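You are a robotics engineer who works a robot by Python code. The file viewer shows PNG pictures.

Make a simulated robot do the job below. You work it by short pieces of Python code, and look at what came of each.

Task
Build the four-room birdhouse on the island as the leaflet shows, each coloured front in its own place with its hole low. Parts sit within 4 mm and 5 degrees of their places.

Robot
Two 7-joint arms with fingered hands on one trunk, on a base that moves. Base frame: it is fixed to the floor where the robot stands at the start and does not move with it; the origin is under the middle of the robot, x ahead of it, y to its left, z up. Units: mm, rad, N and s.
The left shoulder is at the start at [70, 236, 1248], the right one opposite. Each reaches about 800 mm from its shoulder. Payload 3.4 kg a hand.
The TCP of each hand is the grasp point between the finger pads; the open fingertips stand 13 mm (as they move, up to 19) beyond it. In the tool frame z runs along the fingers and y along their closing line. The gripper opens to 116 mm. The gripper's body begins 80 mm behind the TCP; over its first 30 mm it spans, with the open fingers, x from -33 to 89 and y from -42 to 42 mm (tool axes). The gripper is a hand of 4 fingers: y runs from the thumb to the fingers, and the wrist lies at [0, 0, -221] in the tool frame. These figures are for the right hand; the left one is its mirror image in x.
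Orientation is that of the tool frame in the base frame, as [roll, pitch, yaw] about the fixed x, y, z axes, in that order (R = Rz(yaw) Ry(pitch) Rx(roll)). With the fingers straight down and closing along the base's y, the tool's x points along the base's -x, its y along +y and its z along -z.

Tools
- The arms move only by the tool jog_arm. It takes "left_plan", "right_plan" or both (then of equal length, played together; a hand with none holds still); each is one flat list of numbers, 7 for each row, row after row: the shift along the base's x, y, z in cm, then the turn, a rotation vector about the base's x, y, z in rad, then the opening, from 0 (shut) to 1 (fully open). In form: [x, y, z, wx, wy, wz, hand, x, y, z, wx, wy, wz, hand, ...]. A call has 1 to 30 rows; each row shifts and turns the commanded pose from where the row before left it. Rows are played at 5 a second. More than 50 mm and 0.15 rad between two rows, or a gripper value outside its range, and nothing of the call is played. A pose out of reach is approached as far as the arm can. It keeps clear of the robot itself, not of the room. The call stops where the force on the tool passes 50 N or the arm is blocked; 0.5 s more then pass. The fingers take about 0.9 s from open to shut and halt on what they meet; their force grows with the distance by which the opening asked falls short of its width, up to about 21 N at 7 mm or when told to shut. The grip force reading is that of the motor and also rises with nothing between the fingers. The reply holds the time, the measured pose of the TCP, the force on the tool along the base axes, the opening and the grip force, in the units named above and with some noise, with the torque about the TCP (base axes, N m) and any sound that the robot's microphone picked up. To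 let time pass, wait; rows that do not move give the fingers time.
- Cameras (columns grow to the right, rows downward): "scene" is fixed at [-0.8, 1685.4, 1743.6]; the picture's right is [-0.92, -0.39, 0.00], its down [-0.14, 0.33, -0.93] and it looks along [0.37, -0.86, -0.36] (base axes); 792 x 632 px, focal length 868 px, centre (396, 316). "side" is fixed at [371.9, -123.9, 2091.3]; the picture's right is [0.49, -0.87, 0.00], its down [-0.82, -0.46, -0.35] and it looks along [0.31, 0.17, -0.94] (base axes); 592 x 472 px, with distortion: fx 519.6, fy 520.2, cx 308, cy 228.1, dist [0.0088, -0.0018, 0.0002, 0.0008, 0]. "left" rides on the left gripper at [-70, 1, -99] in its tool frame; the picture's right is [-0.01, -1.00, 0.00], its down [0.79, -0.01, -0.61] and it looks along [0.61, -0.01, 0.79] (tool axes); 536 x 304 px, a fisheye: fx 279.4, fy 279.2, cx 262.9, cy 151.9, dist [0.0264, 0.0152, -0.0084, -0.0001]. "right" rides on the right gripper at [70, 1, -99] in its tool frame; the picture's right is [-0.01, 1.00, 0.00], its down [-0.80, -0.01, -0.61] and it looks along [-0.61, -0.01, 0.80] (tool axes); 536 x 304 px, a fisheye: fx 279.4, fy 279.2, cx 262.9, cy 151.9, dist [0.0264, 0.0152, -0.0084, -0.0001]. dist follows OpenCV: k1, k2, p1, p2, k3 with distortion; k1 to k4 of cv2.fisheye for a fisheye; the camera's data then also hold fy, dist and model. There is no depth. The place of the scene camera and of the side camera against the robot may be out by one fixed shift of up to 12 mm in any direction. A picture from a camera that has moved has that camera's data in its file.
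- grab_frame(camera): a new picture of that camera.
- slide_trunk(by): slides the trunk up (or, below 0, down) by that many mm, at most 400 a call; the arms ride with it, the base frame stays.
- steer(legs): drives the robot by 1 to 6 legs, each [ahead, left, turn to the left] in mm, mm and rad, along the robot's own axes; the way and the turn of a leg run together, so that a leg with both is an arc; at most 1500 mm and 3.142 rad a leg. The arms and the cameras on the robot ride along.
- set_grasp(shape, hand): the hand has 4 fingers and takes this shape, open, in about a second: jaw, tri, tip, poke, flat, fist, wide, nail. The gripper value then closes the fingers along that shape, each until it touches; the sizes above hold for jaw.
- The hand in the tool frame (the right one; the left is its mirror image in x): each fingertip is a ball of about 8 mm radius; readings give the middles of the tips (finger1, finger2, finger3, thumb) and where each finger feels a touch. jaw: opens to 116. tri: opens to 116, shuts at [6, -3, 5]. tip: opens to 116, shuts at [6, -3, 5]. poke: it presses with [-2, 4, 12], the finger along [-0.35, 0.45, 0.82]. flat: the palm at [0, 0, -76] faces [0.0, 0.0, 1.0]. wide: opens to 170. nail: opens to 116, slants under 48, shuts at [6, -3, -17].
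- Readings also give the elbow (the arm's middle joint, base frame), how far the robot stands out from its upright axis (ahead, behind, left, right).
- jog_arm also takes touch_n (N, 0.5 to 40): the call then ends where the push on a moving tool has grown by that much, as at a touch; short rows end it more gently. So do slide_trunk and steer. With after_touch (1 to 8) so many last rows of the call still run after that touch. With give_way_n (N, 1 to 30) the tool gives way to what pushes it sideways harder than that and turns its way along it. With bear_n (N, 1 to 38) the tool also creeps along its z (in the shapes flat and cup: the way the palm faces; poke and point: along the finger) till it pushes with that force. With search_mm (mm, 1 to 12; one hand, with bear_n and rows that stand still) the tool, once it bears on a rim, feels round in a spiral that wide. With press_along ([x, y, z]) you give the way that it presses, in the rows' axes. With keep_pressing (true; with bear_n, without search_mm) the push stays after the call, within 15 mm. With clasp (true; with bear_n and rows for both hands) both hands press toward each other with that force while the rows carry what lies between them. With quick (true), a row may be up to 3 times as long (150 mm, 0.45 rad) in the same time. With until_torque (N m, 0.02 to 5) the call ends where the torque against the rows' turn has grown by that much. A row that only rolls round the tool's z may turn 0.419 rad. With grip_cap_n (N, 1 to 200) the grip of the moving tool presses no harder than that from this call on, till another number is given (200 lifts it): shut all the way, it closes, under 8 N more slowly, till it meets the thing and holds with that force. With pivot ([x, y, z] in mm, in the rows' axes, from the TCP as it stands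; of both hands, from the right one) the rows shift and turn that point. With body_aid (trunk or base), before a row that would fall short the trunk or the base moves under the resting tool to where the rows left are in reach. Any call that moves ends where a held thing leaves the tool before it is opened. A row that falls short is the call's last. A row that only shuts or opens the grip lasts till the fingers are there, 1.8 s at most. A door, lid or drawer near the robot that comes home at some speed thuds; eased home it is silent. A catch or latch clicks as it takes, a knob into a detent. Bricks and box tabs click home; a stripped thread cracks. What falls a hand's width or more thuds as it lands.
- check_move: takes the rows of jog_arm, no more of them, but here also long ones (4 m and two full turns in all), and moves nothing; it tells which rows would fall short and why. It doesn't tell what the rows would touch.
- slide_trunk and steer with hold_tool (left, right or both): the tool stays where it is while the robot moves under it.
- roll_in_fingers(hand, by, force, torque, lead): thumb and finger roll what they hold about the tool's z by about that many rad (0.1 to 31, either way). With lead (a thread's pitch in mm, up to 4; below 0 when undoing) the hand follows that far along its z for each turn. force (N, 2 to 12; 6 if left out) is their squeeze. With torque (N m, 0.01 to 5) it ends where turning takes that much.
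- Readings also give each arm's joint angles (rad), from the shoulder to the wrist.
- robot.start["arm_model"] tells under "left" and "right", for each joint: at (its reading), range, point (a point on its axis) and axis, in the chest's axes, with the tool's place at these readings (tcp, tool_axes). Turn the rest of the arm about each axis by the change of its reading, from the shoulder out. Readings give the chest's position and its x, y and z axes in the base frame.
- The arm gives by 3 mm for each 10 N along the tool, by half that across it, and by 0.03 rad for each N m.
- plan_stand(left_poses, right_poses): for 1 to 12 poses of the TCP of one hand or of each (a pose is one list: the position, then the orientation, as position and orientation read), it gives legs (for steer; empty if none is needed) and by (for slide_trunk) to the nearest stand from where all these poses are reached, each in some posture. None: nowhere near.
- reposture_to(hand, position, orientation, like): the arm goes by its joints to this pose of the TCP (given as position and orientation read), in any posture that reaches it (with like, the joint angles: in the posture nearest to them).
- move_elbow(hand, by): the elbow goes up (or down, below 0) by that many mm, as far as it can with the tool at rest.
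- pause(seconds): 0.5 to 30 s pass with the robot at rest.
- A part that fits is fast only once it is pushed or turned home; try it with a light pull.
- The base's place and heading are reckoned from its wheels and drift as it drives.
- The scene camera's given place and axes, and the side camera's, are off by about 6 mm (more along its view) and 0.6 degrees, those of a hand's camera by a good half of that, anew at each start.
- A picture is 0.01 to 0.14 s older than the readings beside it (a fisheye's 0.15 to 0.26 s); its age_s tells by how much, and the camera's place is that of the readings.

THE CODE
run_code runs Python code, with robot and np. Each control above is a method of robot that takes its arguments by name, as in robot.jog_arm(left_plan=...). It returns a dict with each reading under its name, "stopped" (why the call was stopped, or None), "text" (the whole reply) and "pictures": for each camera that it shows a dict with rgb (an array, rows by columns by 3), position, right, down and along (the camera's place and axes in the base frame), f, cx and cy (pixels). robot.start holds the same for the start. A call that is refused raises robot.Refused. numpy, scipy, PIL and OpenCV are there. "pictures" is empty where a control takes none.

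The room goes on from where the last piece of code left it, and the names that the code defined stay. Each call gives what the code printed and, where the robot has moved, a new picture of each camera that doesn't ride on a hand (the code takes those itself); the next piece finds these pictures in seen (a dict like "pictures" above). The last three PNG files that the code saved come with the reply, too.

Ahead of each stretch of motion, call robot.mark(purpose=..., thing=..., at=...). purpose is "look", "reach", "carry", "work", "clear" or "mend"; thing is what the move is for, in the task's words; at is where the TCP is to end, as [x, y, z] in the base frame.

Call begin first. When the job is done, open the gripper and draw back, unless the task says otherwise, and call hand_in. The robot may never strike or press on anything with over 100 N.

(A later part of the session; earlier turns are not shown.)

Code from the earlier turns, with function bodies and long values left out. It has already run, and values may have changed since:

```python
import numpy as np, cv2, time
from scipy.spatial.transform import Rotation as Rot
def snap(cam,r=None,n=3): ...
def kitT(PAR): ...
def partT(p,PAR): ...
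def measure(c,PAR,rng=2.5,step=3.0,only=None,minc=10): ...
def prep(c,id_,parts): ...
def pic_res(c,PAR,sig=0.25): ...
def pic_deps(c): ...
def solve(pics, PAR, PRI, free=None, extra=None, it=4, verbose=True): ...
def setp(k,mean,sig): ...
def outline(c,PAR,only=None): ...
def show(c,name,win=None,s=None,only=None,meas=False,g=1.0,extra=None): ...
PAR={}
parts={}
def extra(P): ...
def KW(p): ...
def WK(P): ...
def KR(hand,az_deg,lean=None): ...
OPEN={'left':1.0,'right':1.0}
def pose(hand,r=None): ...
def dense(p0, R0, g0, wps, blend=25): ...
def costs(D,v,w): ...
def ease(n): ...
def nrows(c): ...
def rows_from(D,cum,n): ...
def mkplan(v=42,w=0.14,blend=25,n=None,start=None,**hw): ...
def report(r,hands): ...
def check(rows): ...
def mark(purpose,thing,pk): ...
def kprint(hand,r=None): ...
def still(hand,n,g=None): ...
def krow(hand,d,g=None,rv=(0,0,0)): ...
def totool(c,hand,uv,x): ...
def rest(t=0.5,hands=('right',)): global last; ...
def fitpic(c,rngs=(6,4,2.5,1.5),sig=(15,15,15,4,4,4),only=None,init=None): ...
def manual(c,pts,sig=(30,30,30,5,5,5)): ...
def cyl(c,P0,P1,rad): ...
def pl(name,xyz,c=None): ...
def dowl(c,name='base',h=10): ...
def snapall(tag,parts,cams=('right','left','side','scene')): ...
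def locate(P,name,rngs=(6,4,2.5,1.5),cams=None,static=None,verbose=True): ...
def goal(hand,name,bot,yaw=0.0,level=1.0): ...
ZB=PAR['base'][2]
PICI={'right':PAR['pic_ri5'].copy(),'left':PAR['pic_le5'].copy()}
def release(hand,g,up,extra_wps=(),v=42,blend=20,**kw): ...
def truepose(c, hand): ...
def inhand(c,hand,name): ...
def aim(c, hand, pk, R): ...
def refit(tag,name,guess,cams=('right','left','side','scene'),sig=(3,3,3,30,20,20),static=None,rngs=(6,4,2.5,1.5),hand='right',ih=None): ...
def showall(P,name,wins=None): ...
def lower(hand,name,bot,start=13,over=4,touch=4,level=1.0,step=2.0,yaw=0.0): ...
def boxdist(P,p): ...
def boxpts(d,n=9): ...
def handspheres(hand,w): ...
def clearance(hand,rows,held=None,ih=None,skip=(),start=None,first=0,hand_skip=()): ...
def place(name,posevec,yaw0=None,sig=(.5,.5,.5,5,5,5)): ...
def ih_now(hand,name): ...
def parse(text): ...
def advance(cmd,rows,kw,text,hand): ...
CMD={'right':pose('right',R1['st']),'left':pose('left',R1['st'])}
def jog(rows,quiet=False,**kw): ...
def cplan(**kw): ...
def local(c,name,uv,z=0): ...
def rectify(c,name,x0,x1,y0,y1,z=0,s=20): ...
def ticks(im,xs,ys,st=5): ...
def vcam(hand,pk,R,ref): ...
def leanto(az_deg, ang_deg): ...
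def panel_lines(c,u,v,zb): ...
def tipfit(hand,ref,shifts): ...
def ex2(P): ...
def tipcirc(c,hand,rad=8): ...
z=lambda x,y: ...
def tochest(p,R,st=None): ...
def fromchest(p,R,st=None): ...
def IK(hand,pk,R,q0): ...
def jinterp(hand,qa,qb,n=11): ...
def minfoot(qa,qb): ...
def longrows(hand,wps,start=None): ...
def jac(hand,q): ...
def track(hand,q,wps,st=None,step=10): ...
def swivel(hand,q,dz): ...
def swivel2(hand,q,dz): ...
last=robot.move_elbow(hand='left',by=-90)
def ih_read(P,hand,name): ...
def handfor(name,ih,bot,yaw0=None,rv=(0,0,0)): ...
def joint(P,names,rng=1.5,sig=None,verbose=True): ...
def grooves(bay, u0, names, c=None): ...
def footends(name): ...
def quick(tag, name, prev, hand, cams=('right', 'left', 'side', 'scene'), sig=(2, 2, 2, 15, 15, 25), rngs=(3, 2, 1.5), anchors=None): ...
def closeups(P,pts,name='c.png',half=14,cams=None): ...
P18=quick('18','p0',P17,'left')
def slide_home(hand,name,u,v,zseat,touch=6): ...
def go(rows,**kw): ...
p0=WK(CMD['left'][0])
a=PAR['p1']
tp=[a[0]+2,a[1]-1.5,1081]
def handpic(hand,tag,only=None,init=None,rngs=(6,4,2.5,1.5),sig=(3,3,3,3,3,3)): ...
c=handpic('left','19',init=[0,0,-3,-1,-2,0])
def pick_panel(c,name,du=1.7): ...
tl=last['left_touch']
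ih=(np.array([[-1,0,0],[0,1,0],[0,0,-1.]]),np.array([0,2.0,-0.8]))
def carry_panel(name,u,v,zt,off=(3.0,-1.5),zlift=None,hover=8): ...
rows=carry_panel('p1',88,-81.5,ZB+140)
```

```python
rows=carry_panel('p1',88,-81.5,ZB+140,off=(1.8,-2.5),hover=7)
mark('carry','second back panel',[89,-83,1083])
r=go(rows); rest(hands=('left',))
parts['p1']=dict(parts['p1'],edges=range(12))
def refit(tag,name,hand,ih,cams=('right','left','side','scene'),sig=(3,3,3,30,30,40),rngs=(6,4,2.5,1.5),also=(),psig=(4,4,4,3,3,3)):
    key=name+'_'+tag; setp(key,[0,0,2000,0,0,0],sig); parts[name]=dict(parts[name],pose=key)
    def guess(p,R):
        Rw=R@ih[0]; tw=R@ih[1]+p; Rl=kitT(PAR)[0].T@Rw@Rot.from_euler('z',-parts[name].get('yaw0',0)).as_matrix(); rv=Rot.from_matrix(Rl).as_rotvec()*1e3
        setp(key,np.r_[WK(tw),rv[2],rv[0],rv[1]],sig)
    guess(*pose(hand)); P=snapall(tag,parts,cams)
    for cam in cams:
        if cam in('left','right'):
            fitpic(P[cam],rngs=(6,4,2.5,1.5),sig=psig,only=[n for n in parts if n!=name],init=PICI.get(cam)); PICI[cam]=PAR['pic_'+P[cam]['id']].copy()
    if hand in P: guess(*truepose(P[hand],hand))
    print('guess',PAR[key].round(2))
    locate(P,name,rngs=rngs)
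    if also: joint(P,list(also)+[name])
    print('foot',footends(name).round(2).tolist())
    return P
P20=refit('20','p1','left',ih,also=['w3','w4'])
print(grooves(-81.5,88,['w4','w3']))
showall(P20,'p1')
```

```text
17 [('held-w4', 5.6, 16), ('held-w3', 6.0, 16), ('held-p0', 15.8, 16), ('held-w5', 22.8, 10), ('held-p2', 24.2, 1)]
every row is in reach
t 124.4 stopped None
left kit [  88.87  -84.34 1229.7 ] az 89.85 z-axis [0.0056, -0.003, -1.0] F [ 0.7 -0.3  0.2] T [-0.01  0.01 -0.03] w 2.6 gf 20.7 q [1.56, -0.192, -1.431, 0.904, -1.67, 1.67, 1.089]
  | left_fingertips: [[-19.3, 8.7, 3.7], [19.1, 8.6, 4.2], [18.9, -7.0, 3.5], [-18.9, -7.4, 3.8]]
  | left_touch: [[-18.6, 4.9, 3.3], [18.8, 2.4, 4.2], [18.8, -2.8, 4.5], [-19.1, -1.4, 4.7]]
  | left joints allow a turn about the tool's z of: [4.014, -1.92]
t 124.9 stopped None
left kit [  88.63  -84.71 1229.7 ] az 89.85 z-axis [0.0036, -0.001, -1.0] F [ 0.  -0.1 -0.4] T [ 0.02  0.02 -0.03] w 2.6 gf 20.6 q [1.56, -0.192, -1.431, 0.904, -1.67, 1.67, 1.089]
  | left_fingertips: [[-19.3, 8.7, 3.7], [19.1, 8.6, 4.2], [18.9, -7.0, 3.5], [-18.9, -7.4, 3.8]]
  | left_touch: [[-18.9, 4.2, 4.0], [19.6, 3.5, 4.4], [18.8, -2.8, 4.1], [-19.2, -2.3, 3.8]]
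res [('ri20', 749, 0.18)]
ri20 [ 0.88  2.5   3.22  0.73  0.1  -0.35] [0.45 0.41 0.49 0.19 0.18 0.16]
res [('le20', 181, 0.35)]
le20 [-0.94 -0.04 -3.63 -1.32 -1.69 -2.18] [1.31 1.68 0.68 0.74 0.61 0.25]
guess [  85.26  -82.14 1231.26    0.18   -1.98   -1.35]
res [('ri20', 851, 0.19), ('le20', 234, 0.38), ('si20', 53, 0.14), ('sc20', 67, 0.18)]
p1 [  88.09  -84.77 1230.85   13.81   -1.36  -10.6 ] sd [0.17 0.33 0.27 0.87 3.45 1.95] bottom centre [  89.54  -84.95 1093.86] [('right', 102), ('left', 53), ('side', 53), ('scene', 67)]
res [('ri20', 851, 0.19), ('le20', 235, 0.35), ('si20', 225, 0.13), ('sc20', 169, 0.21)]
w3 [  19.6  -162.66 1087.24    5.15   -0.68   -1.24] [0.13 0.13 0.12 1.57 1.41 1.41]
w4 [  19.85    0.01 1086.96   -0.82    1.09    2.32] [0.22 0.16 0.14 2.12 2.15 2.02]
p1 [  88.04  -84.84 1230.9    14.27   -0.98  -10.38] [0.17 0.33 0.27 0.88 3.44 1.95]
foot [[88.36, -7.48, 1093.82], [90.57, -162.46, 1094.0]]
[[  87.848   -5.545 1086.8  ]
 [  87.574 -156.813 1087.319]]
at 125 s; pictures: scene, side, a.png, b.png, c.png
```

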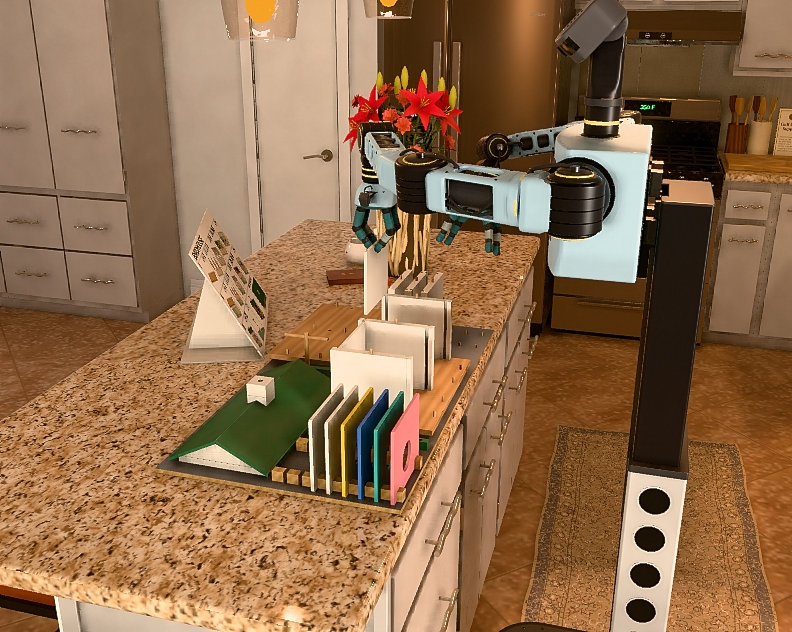

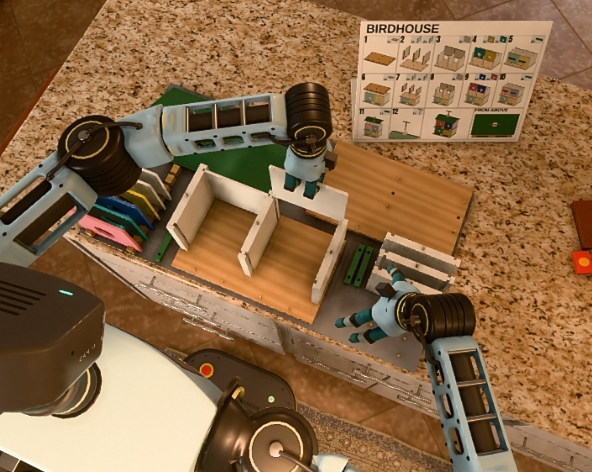

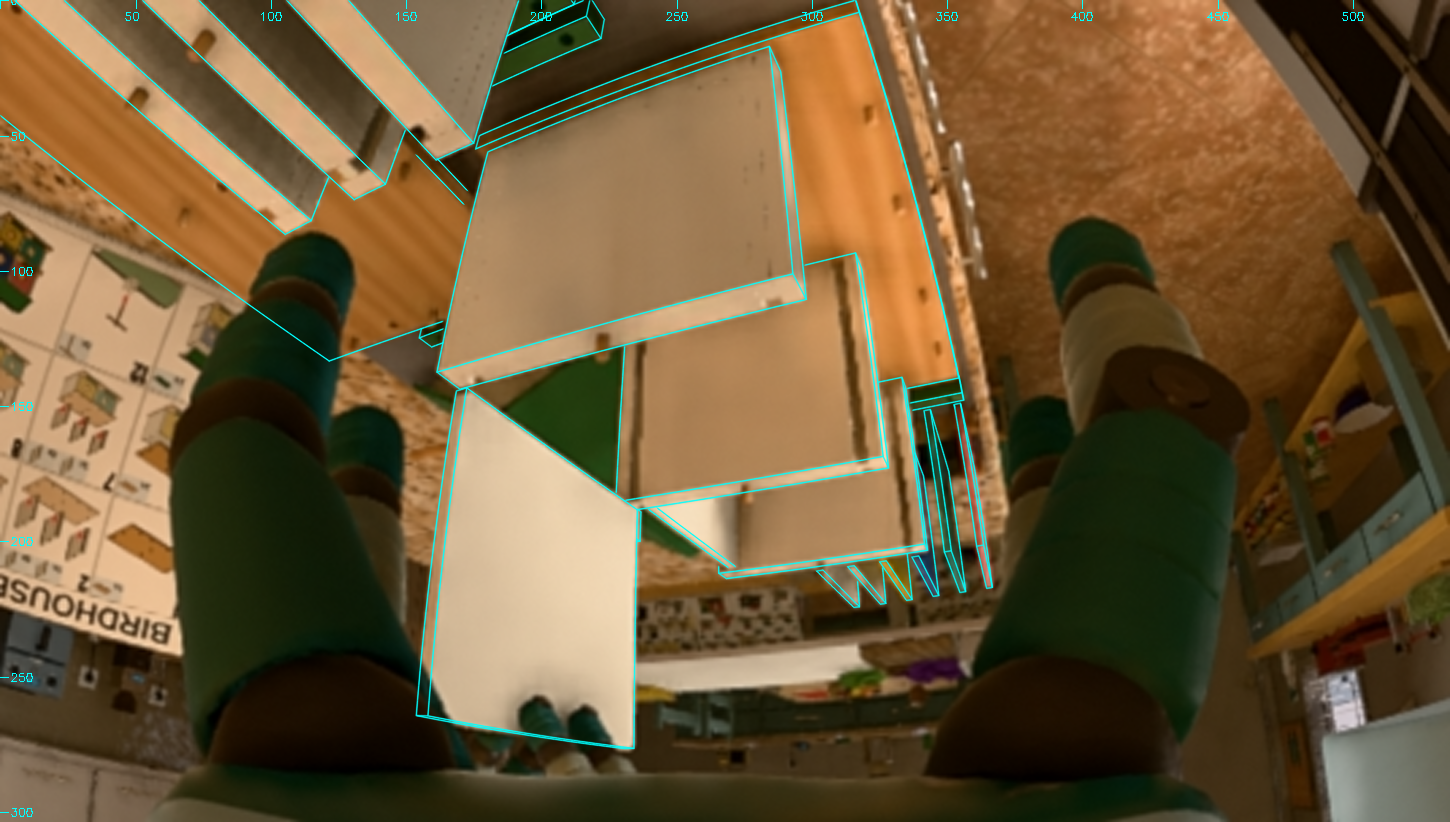

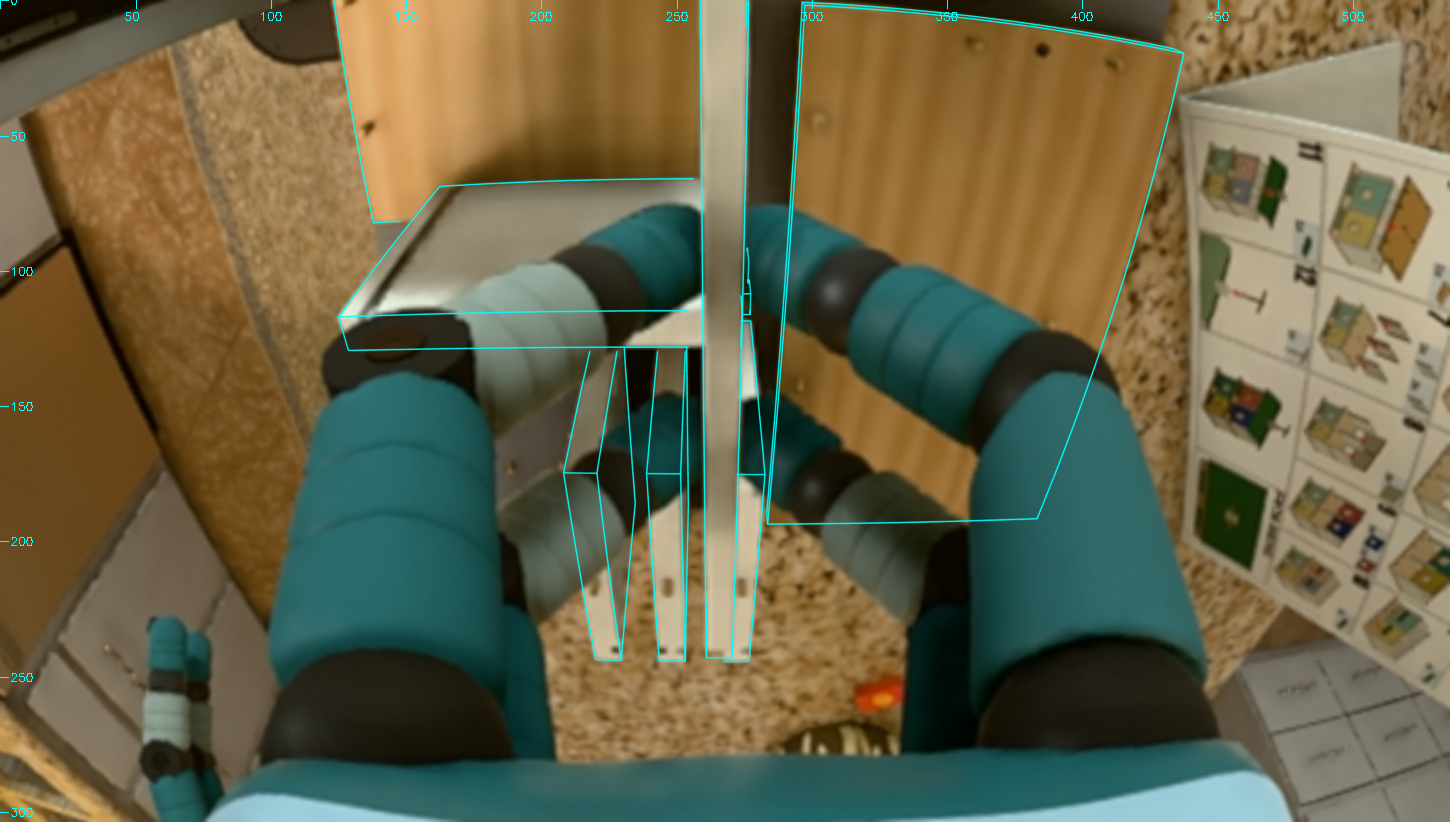

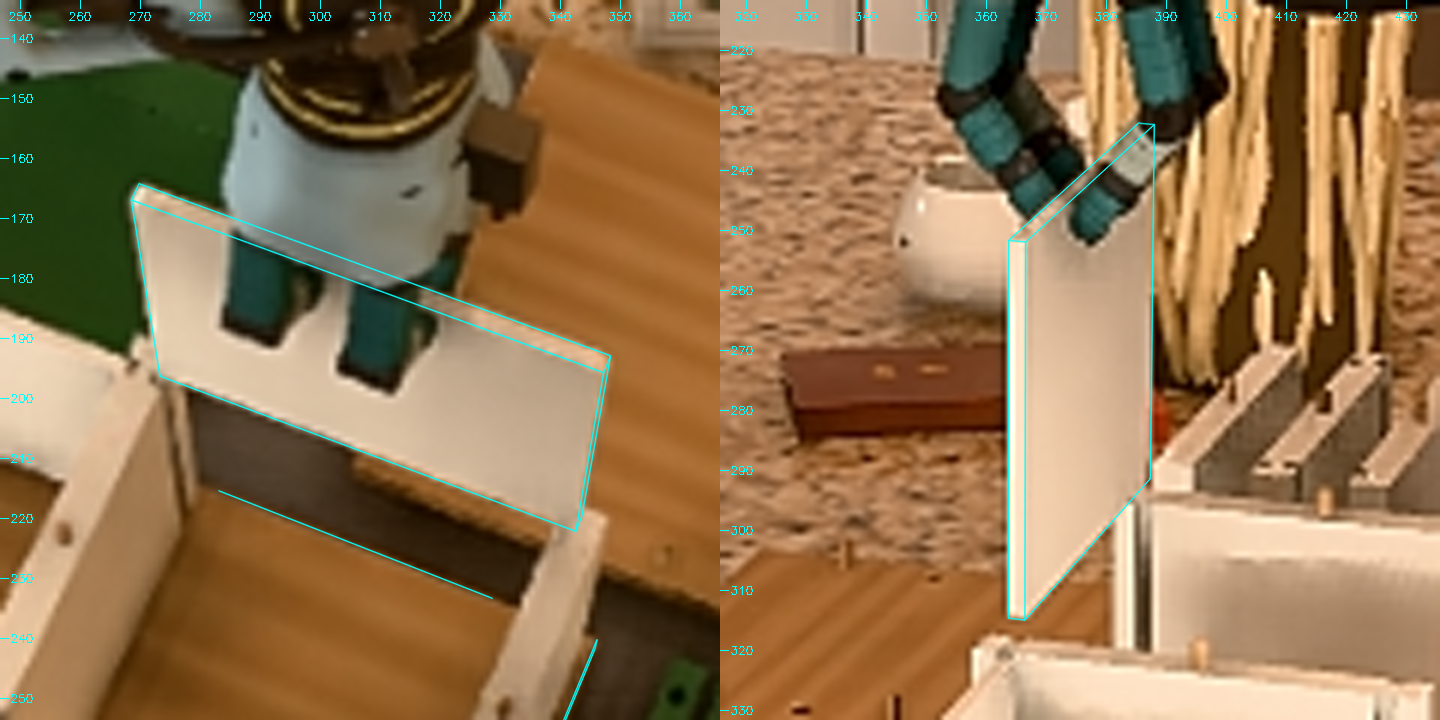

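```python
def approach(tag,name,prev,tgt,yaw=0.0,level=1.0):
    pg,Rg=goal('left',name,tgt,yaw=yaw,level=level)
    r=jog(mkplan(v=2.5,w=0.02,left=[(pg,Rg)]),touch_n=2,quiet=True); print(r['stopped']); rest(hands=('left',))
    return quick(tag,name,prev,'left')
P21=approach('21','p1',P20,[87.6,-81.2,1089],yaw=-0.0015)
```

```text
None
t 126.7 stopped None
left kit [  89.49  -81.59 1225.  ] az 89.39 z-axis [-0.0046, -0.003, -1.0] F [-0.1 -0.1 -0.9] T [0.   0.02 0.02] w 2.7 gf 20.8 q [1.552, -0.18, -1.435, 0.911, -1.669, 1.667, 1.077]
  | left_fingertips: [[-19.3, 8.7, 3.7], [19.1, 8.6, 4.2], [18.9, -7.0, 3.5], [-18.9, -7.4, 3.8]]
  | left_touch: [[-18.2, 4.2, 4.3], [18.9, 4.2, 3.7], [18.9, -3.0, 4.9], [-19.2, -1.9, 3.9]]
predicted foot [[88.73, -4.62, 1088.97], [89.7, -159.62, 1089.44]]
res [('ri21', 746, 0.18)]
ri21 [ 1.12  2.23  2.95  0.61  0.21 -0.09] [0.45 0.41 0.49 0.19 0.18 0.15]
res [('le21', 175, 0.33)]
le21 [-0.32  0.77 -5.92 -1.   -1.64 -1.51] [1.07 2.06 0.66 0.91 0.46 0.28]
res [('ri21', 856, 0.18), ('le21', 228, 0.34), ('si21', 56, 0.18), ('sc21', 70, 0.19)]
p1 [  88.49  -81.14 1226.08    3.59   -1.17   -2.06] sd [0.17 0.31 0.27 0.87 3.28 1.94] bottom centre [  88.77  -81.3  1089.08] [('right', 110), ('left', 53), ('side', 56), ('scene', 70)]
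foot [[88.49, -3.8, 1088.99], [89.05, -158.8, 1089.17]]
at 127 s; pictures: scene, side
```

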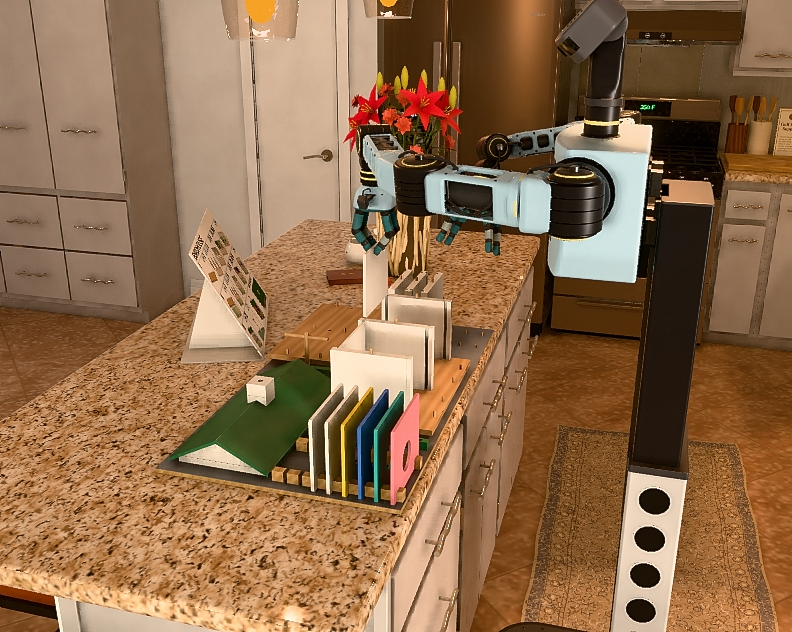

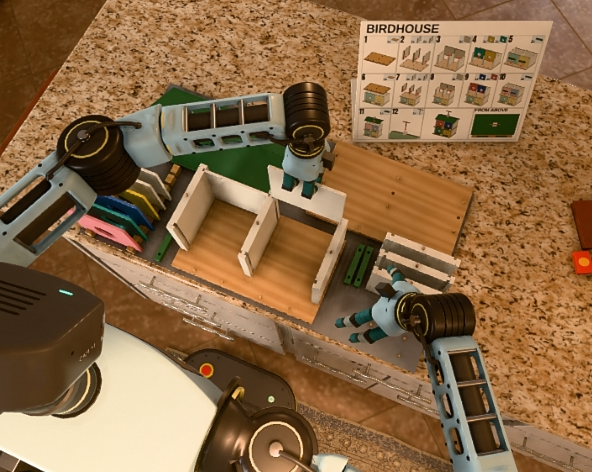

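```python
def feed(tag,name,prev,du,dv,dyaw,depth=11,pre=0.6,touch=2.5):
    rows=np.array([krow('left',[du/2,dv/2,-pre/2],rv=(0,0,dyaw/2))]*2+[krow('left',[0,0,-1.0])]*2+[krow('left',[0,0,-1.8])]*int(depth/1.8))
    r=jog({'left':rows},touch_n=touch,quiet=True); print(r['stopped']); rest(hands=('left',))
    return quick(tag,name,prev,'left')
P22=feed('22','p1',P21,-1.1,0,-0.005)
```

```text
stopped in row 7 (left hand): the force on the tool changed by as much as was asked; the commanded pose now lies on the row's line, as far along as the tool got
t 129.1 stopped None
left kit [  87.39  -81.55 1222.7 ] az 88.82 z-axis [-0.0066, 0.0011, -1.0] F [ 0.3 -0.2  0.3] T [ 0.06  0.02 -0.02] w 2.7 gf 21.2 q [1.546, -0.178, -1.438, 0.92, -1.669, 1.665, 1.073]
  | left_fingertips: [[-19.3, 8.7, 3.7], [19.1, 8.6, 4.2], [18.6, -8.6, 3.9], [-18.9, -7.4, 3.8]]
  | left_touch: [[-19.8, 4.0, 3.7], [18.8, 3.5, 4.2], [18.4, -3.2, 3.6], [-19.1, -2.5, 4.5]]
predicted foot [[86.9, -3.2, 1087.0], [85.91, -158.2, 1086.56]]
res [('ri22', 749, 0.21)]
ri22 [ 1.19  2.48  2.94  0.74  0.11 -0.09] [0.45 0.41 0.5  0.19 0.18 0.15]
res [('le22', 217, 0.32)]
le22 [ 2.18 -1.35 -6.15 -0.68 -2.05 -0.97] [1.04 1.21 0.57 0.5  0.44 0.27]
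res [('ri22', 861, 0.21), ('le22', 271, 0.32), ('si22', 56, 0.12), ('sc22', 72, 0.24)]
p1 [  87.17  -81.02 1223.41   -7.79    8.7    -5.72] sd [0.16 0.3  0.27 0.8  3.25 1.86] bottom centre [  87.95  -79.83 1086.42] [('right', 112), ('left', 54), ('side', 56), ('scene', 72)]
foot [[88.56, -2.34, 1087.09], [87.35, -157.33, 1085.74]]
at 129 s; pictures: scene, side
```

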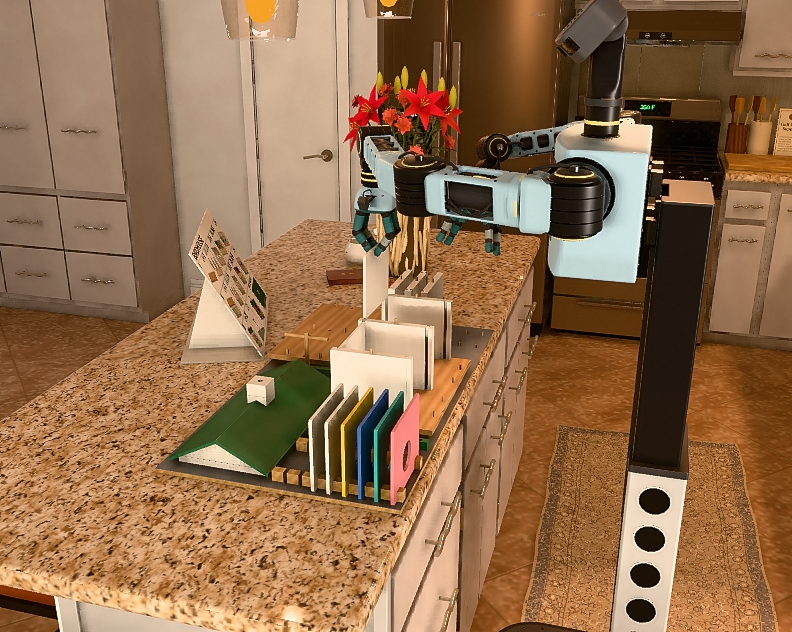

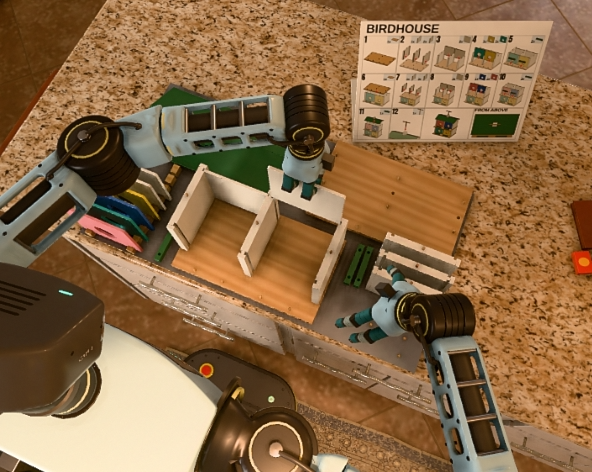

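```python
def wiggle(tag,name,prev,du,dv,dyaw,touch=3):
    rows=np.array([krow('left',[du/3,dv/3,-0.2],rv=(0,0,dyaw/4))]*3+[krow('left',[0,0,-0.5],rv=(0,0,dyaw/8))]*2+[krow('left',[0,0,-1.4])]*6)
    r=jog({'left':rows},touch_n=touch,quiet=True); print(r['stopped']); rest(hands=('left',))
    return quick(tag,name,prev,'left')
P23=wiggle('23','p1',P22,-0.2,-1.5,0.008)
```

```text
stopped in row 8 (left hand): the force on the tool changed by as much as was asked; the commanded pose now lies on the row's line, as far along as the tool got
t 131.7 stopped None
left kit [  88.33  -81.26 1222.4 ] az 89.27 z-axis [-0.0065, 0.0041, -1.0] F [0.2 0.  0.8] T [ 0.08 -0.03  0.  ] w 2.8 gf 21.1 q [1.546, -0.185, -1.44, 0.911, -1.67, 1.667, 1.08]
  | left_fingertips: [[-19.3, 8.7, 3.7], [19.1, 8.6, 4.2], [18.6, -8.6, 3.9], [-18.9, -7.4, 3.8]]
  | left_touch: [[-19.3, 3.3, 4.0], [19.6, 2.4, 4.6], [19.1, -2.2, 3.8], [-19.2, -2.4, 4.4]]
predicted foot [[88.87, -1.63, 1087.03], [88.9, -156.62, 1085.21]]
res [('ri23', 749, 0.2)]
ri23 [ 1.    2.61  3.23  0.62  0.05 -0.23] [0.45 0.4  0.48 0.19 0.18 0.15]
res [('le23', 185, 0.32)]
le23 [-1.44 -0.49 -5.29 -0.63 -2.08 -2.44] [0.92 1.07 0.6  0.43 0.37 0.27]
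res [('ri23', 859, 0.19), ('le23', 219, 0.39), ('si23', 53, 0.23), ('sc23', 66, 0.31)]
p1 [  86.94  -81.98 1222.4     2.62   21.12  -11.91] sd [0.16 0.31 0.28 1.13 3.44 1.83] bottom centre [  88.57  -79.08 1085.44] [('right', 110), ('left', 34), ('side', 53), ('scene', 66)]
foot [[88.35, -1.6, 1087.07], [88.78, -156.57, 1083.8]]
at 132 s; pictures: scene, side
```

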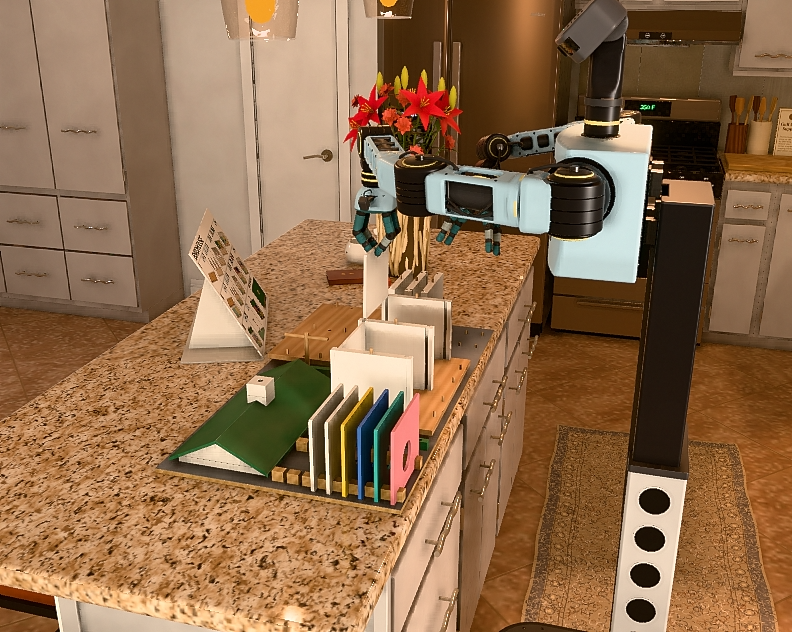

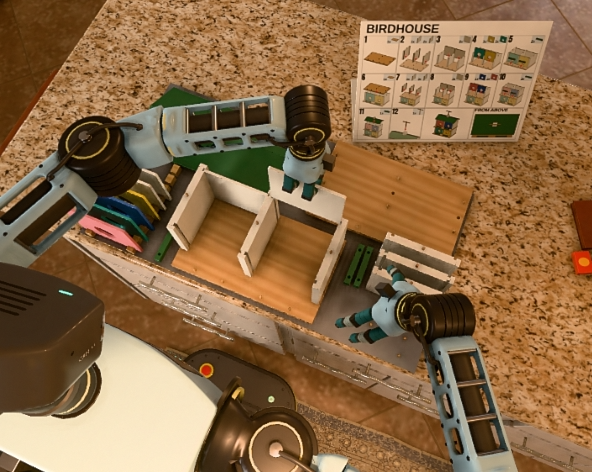

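```python
joint(P23,['w3','w4'],rng=2.0); print(grooves(-81.5,88,['w4','w3']))
pg,Rg=goal('left','p1',[87.7,-81.2,1089.5],yaw=-0.0015)
p,R=pose('left')
r=jog(mkplan(v=2.5,w=0.02,blend=1,left=[(p+[0,0,2.5],R),(pg,Rg)]),quiet=True); rest(hands=('left',))
P24=quick('24','p1',P23,'left')
```

```text
res [('ri23', 855, 0.19), ('le23', 219, 0.39), ('si23', 227, 0.17), ('sc23', 156, 0.25)]
w3 [  19.6  -162.75 1087.24    6.31    0.04   -0.82] [0.1  0.13 0.12 1.52 1.38 1.24]
w4 [  19.88    0.69 1087.05   -0.71   -2.03    2.49] [0.22 0.17 0.14 2.12 2.15 2.02]
[[  87.877   -4.857 1086.896]
 [  87.561 -156.824 1087.3  ]]
t 133.3 stopped None
left kit [  88.31  -82.26 1224.4 ] az 88.76 z-axis [-0.0171, -0.0216, -0.9996] F [ 0.3 -0.1 -0.7] T [-0.02 -0.01  0.01] w 2.7 gf 21.8 q [1.545, -0.171, -1.426, 0.916, -1.658, 1.662, 1.063]
  | left_fingertips: [[-19.3, 8.7, 3.7], [19.1, 8.6, 4.2], [18.6, -8.6, 3.9], [-18.9, -7.4, 3.8]]
  | left_touch: [[-19.7, 2.5, 3.4], [18.6, 2.6, 3.6], [18.8, -3.2, 4.5], [-19.1, -3.1, 3.3]]
predicted foot [[87.62, -6.12, 1087.06], [86.63, -161.12, 1087.8]]
res [('ri24', 742, 0.2)]
ri24 [ 0.73  2.13  3.19  0.61  0.03 -0.28] [0.45 0.42 0.49 0.19 0.18 0.16]
res [('le24', 199, 0.37)]
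le24 [-0.55 -3.21 -4.24  1.74 -1.38 -0.94] [1.24 1.74 0.61 0.73 0.55 0.29]
res [('ri24', 852, 0.19), ('le24', 224, 0.48), ('si24', 58, 0.21), ('sc24', 71, 0.23)]
p1 [  88.17  -81.49 1225.72   -8.46  -15.62   10.24] sd [0.17 0.31 0.27 1.29 3.35 1.93] bottom centre [  86.76  -83.63 1088.75] [('right', 110), ('left', 25), ('side', 58), ('scene', 71)]
foot [[87.41, -6.14, 1087.53], [86.12, -161.12, 1089.96]]
at 133 s; pictures: scene, side
```

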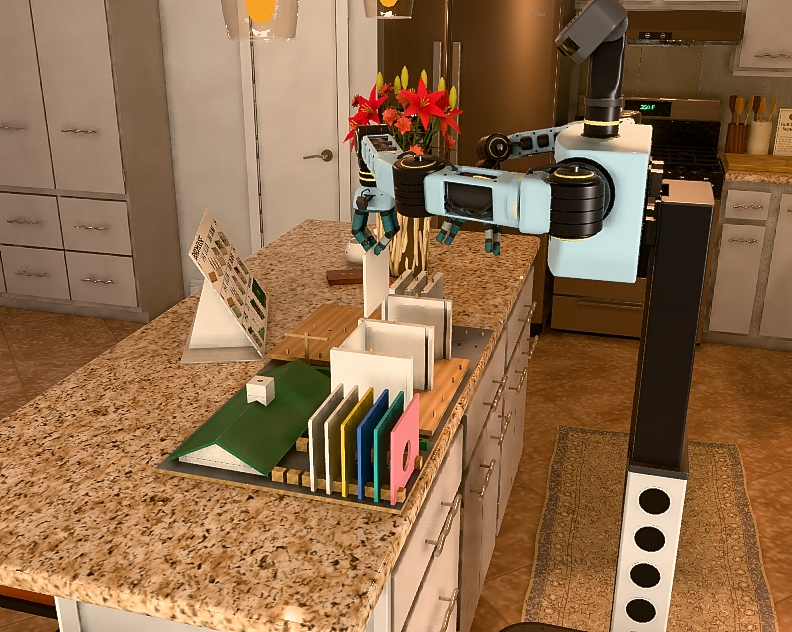

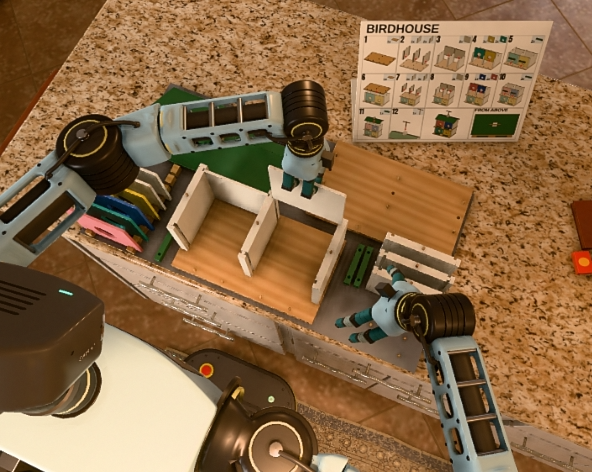

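```python
def trim(tag,name,prev,gL,gR,zt,tries=4,tol=0.32,gain=0.8):
    # gL,gR: groove centres (u,v) at the left and right end
    P=prev
    for i in range(tries+1):
        f=footends(name); eL=gL[0]-f[0,0]; eR=gR[0]-f[1,0]; ev=(gL[1]+gR[1])/2-f[:,1].mean(); ez=zt-f[:,2].min(); roll=(f[0,2]-f[1,2])/155
        print('err uL %.2f uR %.2f v %.2f z %.2f roll %.3f'%(eL,eR,ev,ez,roll))
        if (max(abs(eL),abs(eR))<tol and abs(ev)<1.6) or i==tries: break
        dyaw=(eR-eL)/155; droll=-roll*0.7 if abs(roll)>0.008 else 0
        dv=(ev if abs(ev)>0.8 else 0)-droll*133; dz=ez if (ez>0.3 or ez<-1.5) else 0
        rows=np.vstack([krow('left',np.array([(eL+eR)/2*gain,dv*gain,dz]),rv=(droll*gain,0,dyaw*gain)),still('left',3)])
        jog({'left':rows},quiet=True); P=quick(tag+'_%d'%i,name,P,'left')
    return P,max(abs(eL),abs(eR))
import io,contextlib
def hush(fn,keep=('err','foot','stopped','Traceback')):
    buf=io.StringIO()
    try:
        with contextlib.redirect_stdout(buf): out=fn()
    finally: print('\n'.join(l for l in buf.getvalue().split('\n') if any(k in l for k in keep)))
    return out
P25,e=hush(lambda:trim('25','p1',P24,(87.88,-5),(87.56,-156.8),1088.5))
```

```text
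err uL 0.47 uR 1.44 v 2.73 z 0.97 roll -0.016
predicted foot [[86.9, -2.67, 1089.11], [87.3, -157.66, 1089.98]]
foot [[87.16, -3.42, 1089.26], [86.9, -158.42, 1090.42]]
err uL 0.72 uR 0.66 v 0.02 z -0.76 roll -0.007
predicted foot [[88.49, -3.28, 1090.86], [88.23, -158.27, 1092.02]]
foot [[87.79, -2.4, 1089.19], [87.95, -157.4, 1089.79]]
err uL 0.09 uR -0.39 v -1.00 z -0.69 roll -0.004
predicted foot [[87.46, -2.66, 1087.19], [87.62, -157.66, 1087.79]]
foot [[87.34, -3.47, 1088.44], [87.18, -158.46, 1089.56]]
err uL 0.54 uR 0.38 v 0.07 z 0.06 roll -0.007
predicted foot [[85.73, -4.29, 1089.64], [85.58, -159.28, 1090.76]]
foot [[86.85, -4.77, 1088.37], [85.39, -159.76, 1090.15]]
err uL 1.03 uR 2.17 v 1.36 z 0.13 roll -0.011
at 137 s; pictures: scene, side
```

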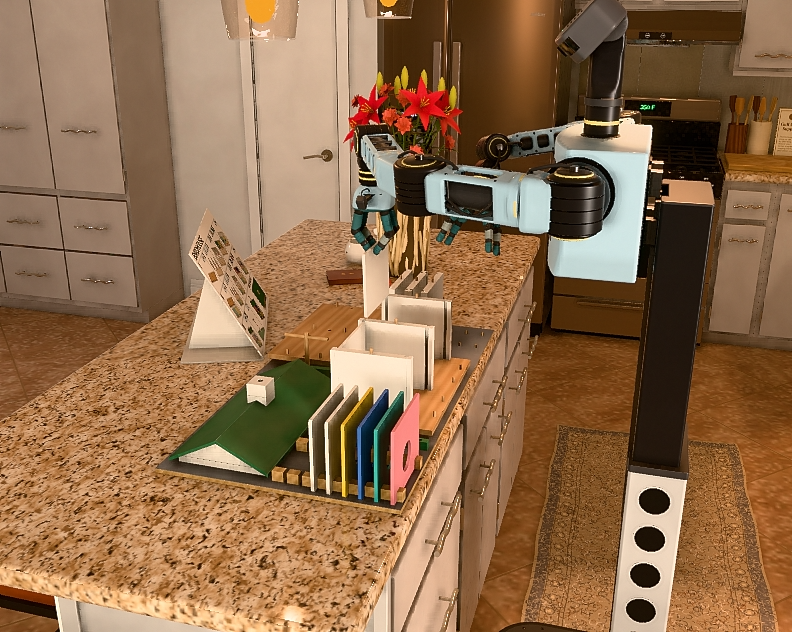

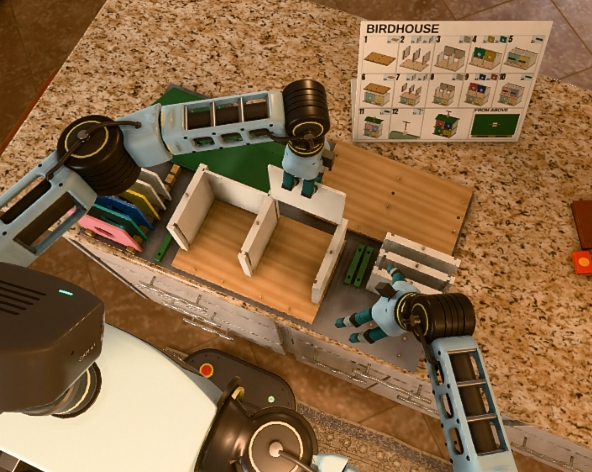

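```python
def quiet_rest(t):
    global last
    last=robot.pause(seconds=t)
def trim(tag,name,prev,gL,gR,zt,tries=5,tol=0.42,gain=0.8,first_rest=False):
    P=prev
    if first_rest: quiet_rest(0.5); P=quick(tag+'_r',name,P,'left')
    for i in range(tries+1):
        f=footends(name); eL=gL[0]-f[0,0]; eR=gR[0]-f[1,0]; ev=(gL[1]+gR[1])/2-f[:,1].mean(); ez=zt-f[:,2].min(); roll=(f[0,2]-f[1,2])/155
        print('err uL %.2f uR %.2f v %.2f z %.2f roll %.3f'%(eL,eR,ev,ez,roll))
        ok=max(abs(eL),abs(eR))<tol and abs(ev)<1.7
        if ok or i==tries: break
        dyaw=(eR-eL)/155; droll=-roll*0.7 if abs(roll)>0.012 else 0
        dv=(ev if abs(ev)>1.0 else 0)-droll*133; dz=ez if (ez>0.5 or ez<-2) else 0
        jog({'left':np.array([krow('left',np.array([(eL+eR)/2*gain,dv*gain,dz]),rv=(droll*gain,0,dyaw*gain if abs(dyaw)>0.002 else 0))])},quiet=True); quiet_rest(0.6)
        P=quick(tag+'_%d'%i,name,P,'left')
    return P,ok
def trunk_in(tag,name,prev,by=-8):
    global last
    q0=np.array(last['left_joint angles'])
    last=robot.slide_trunk(by=by,touch_n=2.5); print('trunk',last['stopped'],last['chest position'],np.array(last['left_joint angles'])-q0); report(last,['left']); quiet_rest(0.5)
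    for h in CMD: CMD[h]=(np.r_[CMD[h][0][:2],pose(h)[0][2]],CMD[h][1])
    return quick(tag,name,prev,'left')
P26,ok=hush(lambda:trim('26','p1',P25,(87.88,-5),(87.56,-156.8),1089,first_rest=True))
if ok: P27=trunk_in('27','p1',P26)
```

```text
predicted foot [[86.83, -4.99, 1088.46], [85.37, -159.97, 1090.26]]
foot [[86.77, -4.87, 1088.73], [85.35, -159.85, 1090.44]]
err uL 1.11 uR 2.21 v 1.46 z 0.27 roll -0.011
predicted foot [[89.4, -3.08, 1086.62], [87.99, -158.06, 1088.34]]
foot [[88.74, -3.49, 1087.88], [87.48, -158.47, 1089.53]]
err uL -0.86 uR 0.08 v 0.08 z 1.12 roll -0.011
predicted foot [[87.28, -5.3, 1090.74], [87.27, -160.29, 1092.09]]
foot [[86.92, -3.42, 1090.49], [87.13, -158.42, 1091.63]]
err uL 0.96 uR 0.43 v 0.02 z -1.49 roll -0.007
predicted foot [[86.92, -3.42, 1090.49], [87.13, -158.42, 1091.63]]
foot [[87.01, -3.48, 1090.33], [87.06, -158.47, 1091.69]]
err uL 0.87 uR 0.50 v 0.08 z -1.33 roll -0.009
predicted foot [[89.79, -1.91, 1091.11], [88.13, -156.9, 1091.87]]
foot [[89.84, -2.37, 1090.65], [88.87, -157.36, 1091.26]]
err uL -1.96 uR -1.31 v -1.04 z -1.65 roll -0.004
predicted foot [[90.34, -1.53, 1091.04], [89.37, -156.52, 1091.67]]
foot [[89.31, -3.73, 1090.78], [88.06, -158.73, 1091.67]]
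err uL -1.43 uR -0.50 v 0.33 z -1.78 roll -0.006
at 144 s; pictures: scene, side
```

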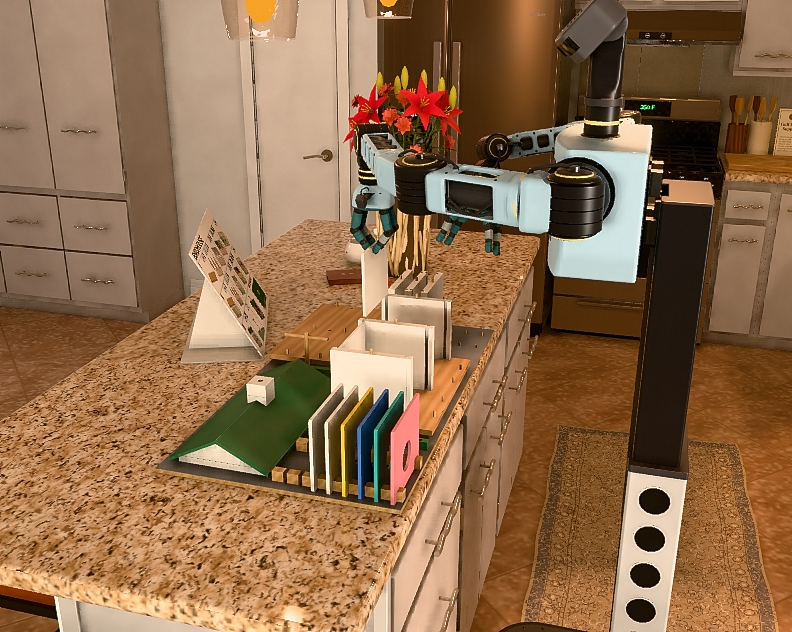

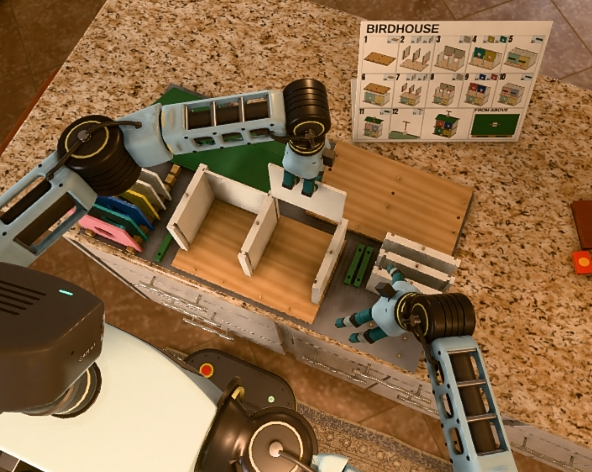

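```python
def goal2(name,bot,roll,yaw=0.0,hand='left'):
    p=parts[name]; R,t=partT(p,PAR); d=PAR[p['dim']]; b=R@[0,0,-d[2]]+t
    Rt=kitT(PAR)[0]@Rot.from_rotvec([roll,0,0]).as_matrix()@Rot.from_euler('z',p.get('yaw0',0)+yaw).as_matrix(); dR=Rt@R.T; ph,Rh=pose(hand)
    return KW(bot)+dR@(ph-b),dR@Rh
def wrist(dyaw,hand='left'):
    z=CMD[hand][1][:,2]; jog({hand:np.array([np.r_[0,0,0,-z*dyaw,OPEN[hand]]])},quiet=True); quiet_rest(0.5)
def aim_end(tag,name,P,end,gu,lever,tries=4,tol=0.3):
    for i in range(tries+1):
        f=footends(name); e=gu-f[end,0]; print('err end',end,round(e,2),'foot',f.round(2).tolist())
        if abs(e)<tol or i==tries: break
        q0=np.array(last['left_joint angles']); wrist((e if end==1 else -e)/lever); print('err dq',(np.array(last['left_joint angles'])-q0).round(3)); P=quick(tag+'_%d'%i,name,P,'left')
    return P,abs(e)<0.45
pg,Rg=goal2('p1',[87.7,-80.7,1091.7],-0.035,yaw=-0.0015)
jog(mkplan(v=2.5,w=0.02,left=[(pg,Rg)]),quiet=True); quiet_rest(0.5)
K_=('err','stopped','trunk','Traceback')
P28=hush(lambda:quick('28','p1',P26,'left'),K_)
P29,ok=hush(lambda:aim_end('29','p1',P28,0,87.88,77.5),K_); print(ok)
```

```text
err end 0 2.14 foot [[85.74, -3.92, 1088.23], [86.9, -158.8, 1094.24]]
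err dq [ 0.002  0.002 -0.003  0.005 -0.004 -0.002 -0.023]
err end 0 -0.94 foot [[88.82, -3.14, 1088.67], [85.72, -158.01, 1094.16]]
err dq [-0.002  0.    -0.002  0.004  0.     0.     0.012]
err end 0 0.68 foot [[87.2, -3.06, 1087.93], [85.25, -157.95, 1093.27]]
err dq [0. 0. 0. 0. 0. 0. 0.]
err end 0 0.68 foot [[87.2, -3.3, 1087.92], [85.12, -158.18, 1093.55]]
err dq [ 0.     0.002  0.002  0.002  0.002  0.    -0.015]
err end 0 -0.26 foot [[88.14, -3.31, 1087.93], [84.32, -158.16, 1093.78]]
True
at 149 s; pictures: scene, side
```

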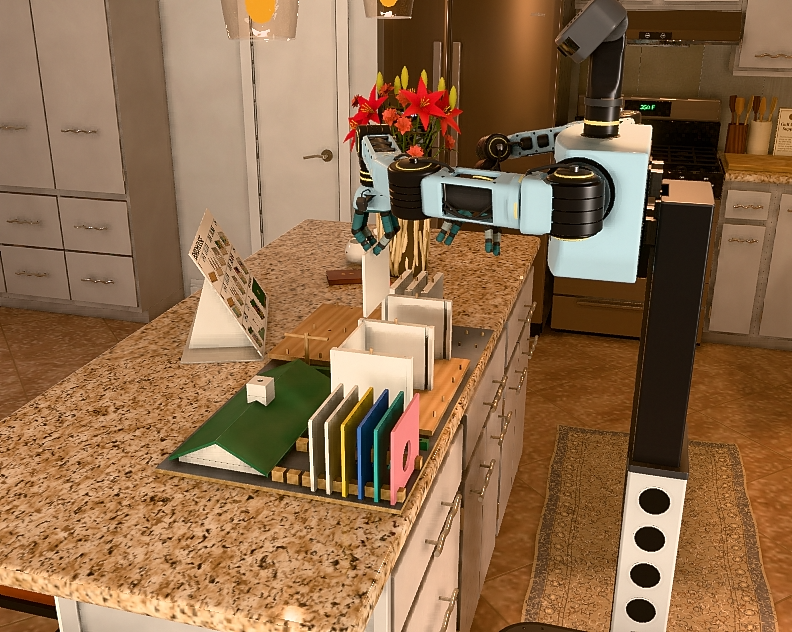

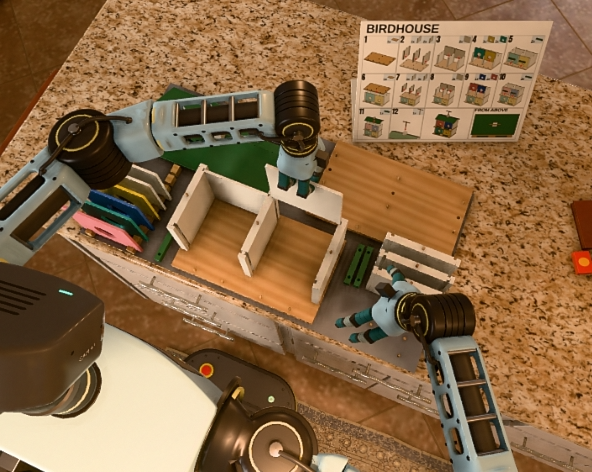

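```python
P30=trunk_in('30','p1',P29,by=-5)
```

```text
trunk the force on the tool changed by as much as was asked; the commanded pose is now the measured one [233.9, 104.5, 1419.1] [-0.002  0.     0.007 -0.002 -0.007  0.007  0.   ]
t 150.6 stopped the force on the tool changed by as much as was asked; the commanded pose is now the measured one
left kit [  86.71  -76.13 1224.9 ] az 87.96 z-axis [0.0003, -0.037, -0.9993] F [-0.4 -0.7  1. ] T [ 0.06 -0.04  0.01] w 2.4 gf 21.3 q [1.539, -0.113, -1.415, 1.009, -1.667, 1.653, 1.086]
  | left_fingertips: [[-19.3, 8.7, 3.7], [19.1, 8.6, 4.2], [18.6, -8.6, 3.9], [-18.9, -8.6, 4.2]]
  | left_touch: [[-19.3, 3.4, 4.2], [18.1, 3.1, 3.6], [18.7, -3.2, 3.5], [-19.2, -2.3, 4.5]]
  | stopped: the force on the tool changed by as much as was asked; the commanded pose is now the measured one
predicted foot [[87.24, -3.56, 1086.37], [84.04, -158.43, 1091.92]]
res [('ri30', 753, 0.18)]
ri30 [ 0.24  2.24  4.88  0.22 -0.78 -1.1 ] [0.44 0.4  0.48 0.18 0.17 0.15]
res [('le30', 147, 0.29)]
le30 [-0.67  3.46 -6.95 -0.77 -2.67 -0.94] [1.79 2.58 0.76 1.13 0.86 0.29]
res [('ri30', 862, 0.18), ('le30', 174, 0.26), ('si30', 54, 0.16), ('sc30', 69, 0.28)]
p1 [  86.39  -75.5  1226.22  -27.16  -29.89    2.93] sd [0.17 0.3  0.27 1.21 3.42 1.92] bottom centre [  85.99  -79.6  1089.28] [('right', 109), ('left', 27), ('side', 54), ('scene', 69)]
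foot [[88.09, -2.16, 1086.96], [83.89, -157.03, 1091.6]]
at 151 s; pictures: scene, side
```

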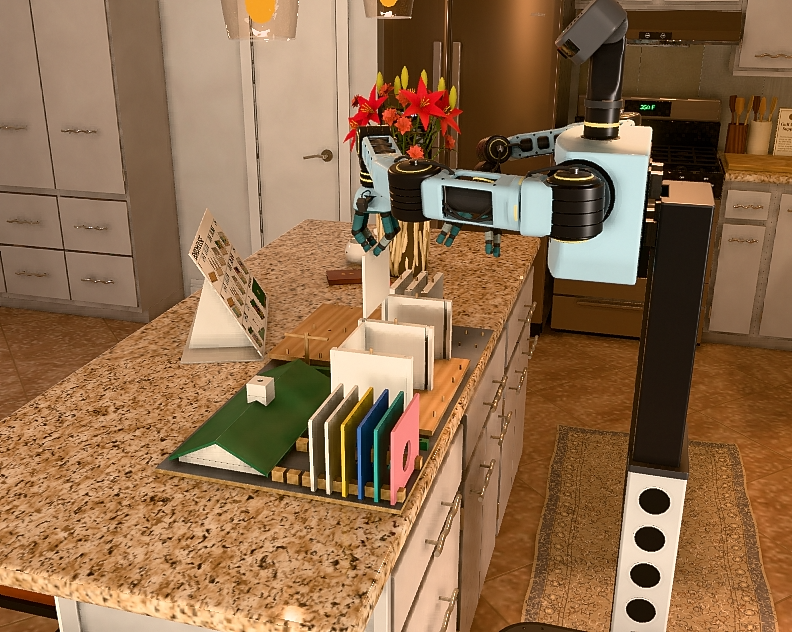

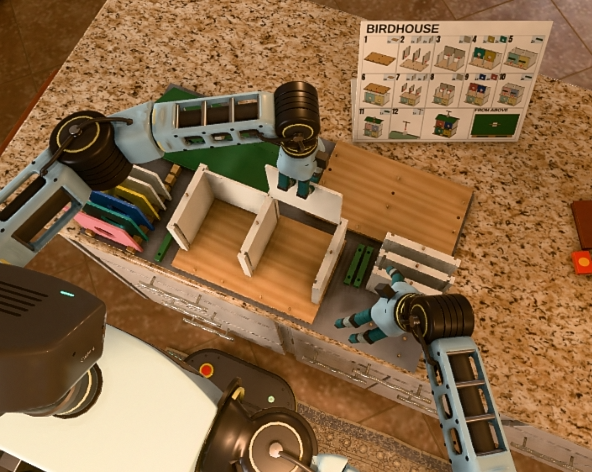

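```python
CMD['left']=pose('left')
last=robot.slide_trunk(by=2.5); quiet_rest(0.5); CMD['left']=pose('left'); CMD['right']=pose('right')
P31=hush(lambda:quick('31','p1',P30,'left'),K_)
P32,ok=hush(lambda:aim_end('32','p1',P31,0,87.3,77.5,tries=3),K_); print(ok)
if ok: P33=hush(lambda:trunk_in('33','p1',P32,by=-(footends('p1')[0,2]-1087+3.5)),K_+('foot',))
```

```text
err end 0 -0.44 foot [[87.74, -2.39, 1088.46], [83.67, -157.24, 1093.87]]
err dq [ 0.    -0.002  0.    -0.002  0.     0.001  0.007]
err end 0 0.2 foot [[87.1, -1.78, 1089.05], [84.72, -156.68, 1094.05]]
True
trunk None [232.6, 104.8, 1419.3] [-0.003 -0.001  0.003 -0.003 -0.004  0.002 -0.001]
t 154.5 stopped None
predicted foot [[87.62, -2.85, 1082.95], [85.23, -157.75, 1087.95]]
foot [[87.46, -2.35, 1082.95], [85.04, -157.24, 1088.08]]
at 155 s; pictures: scene, side
```

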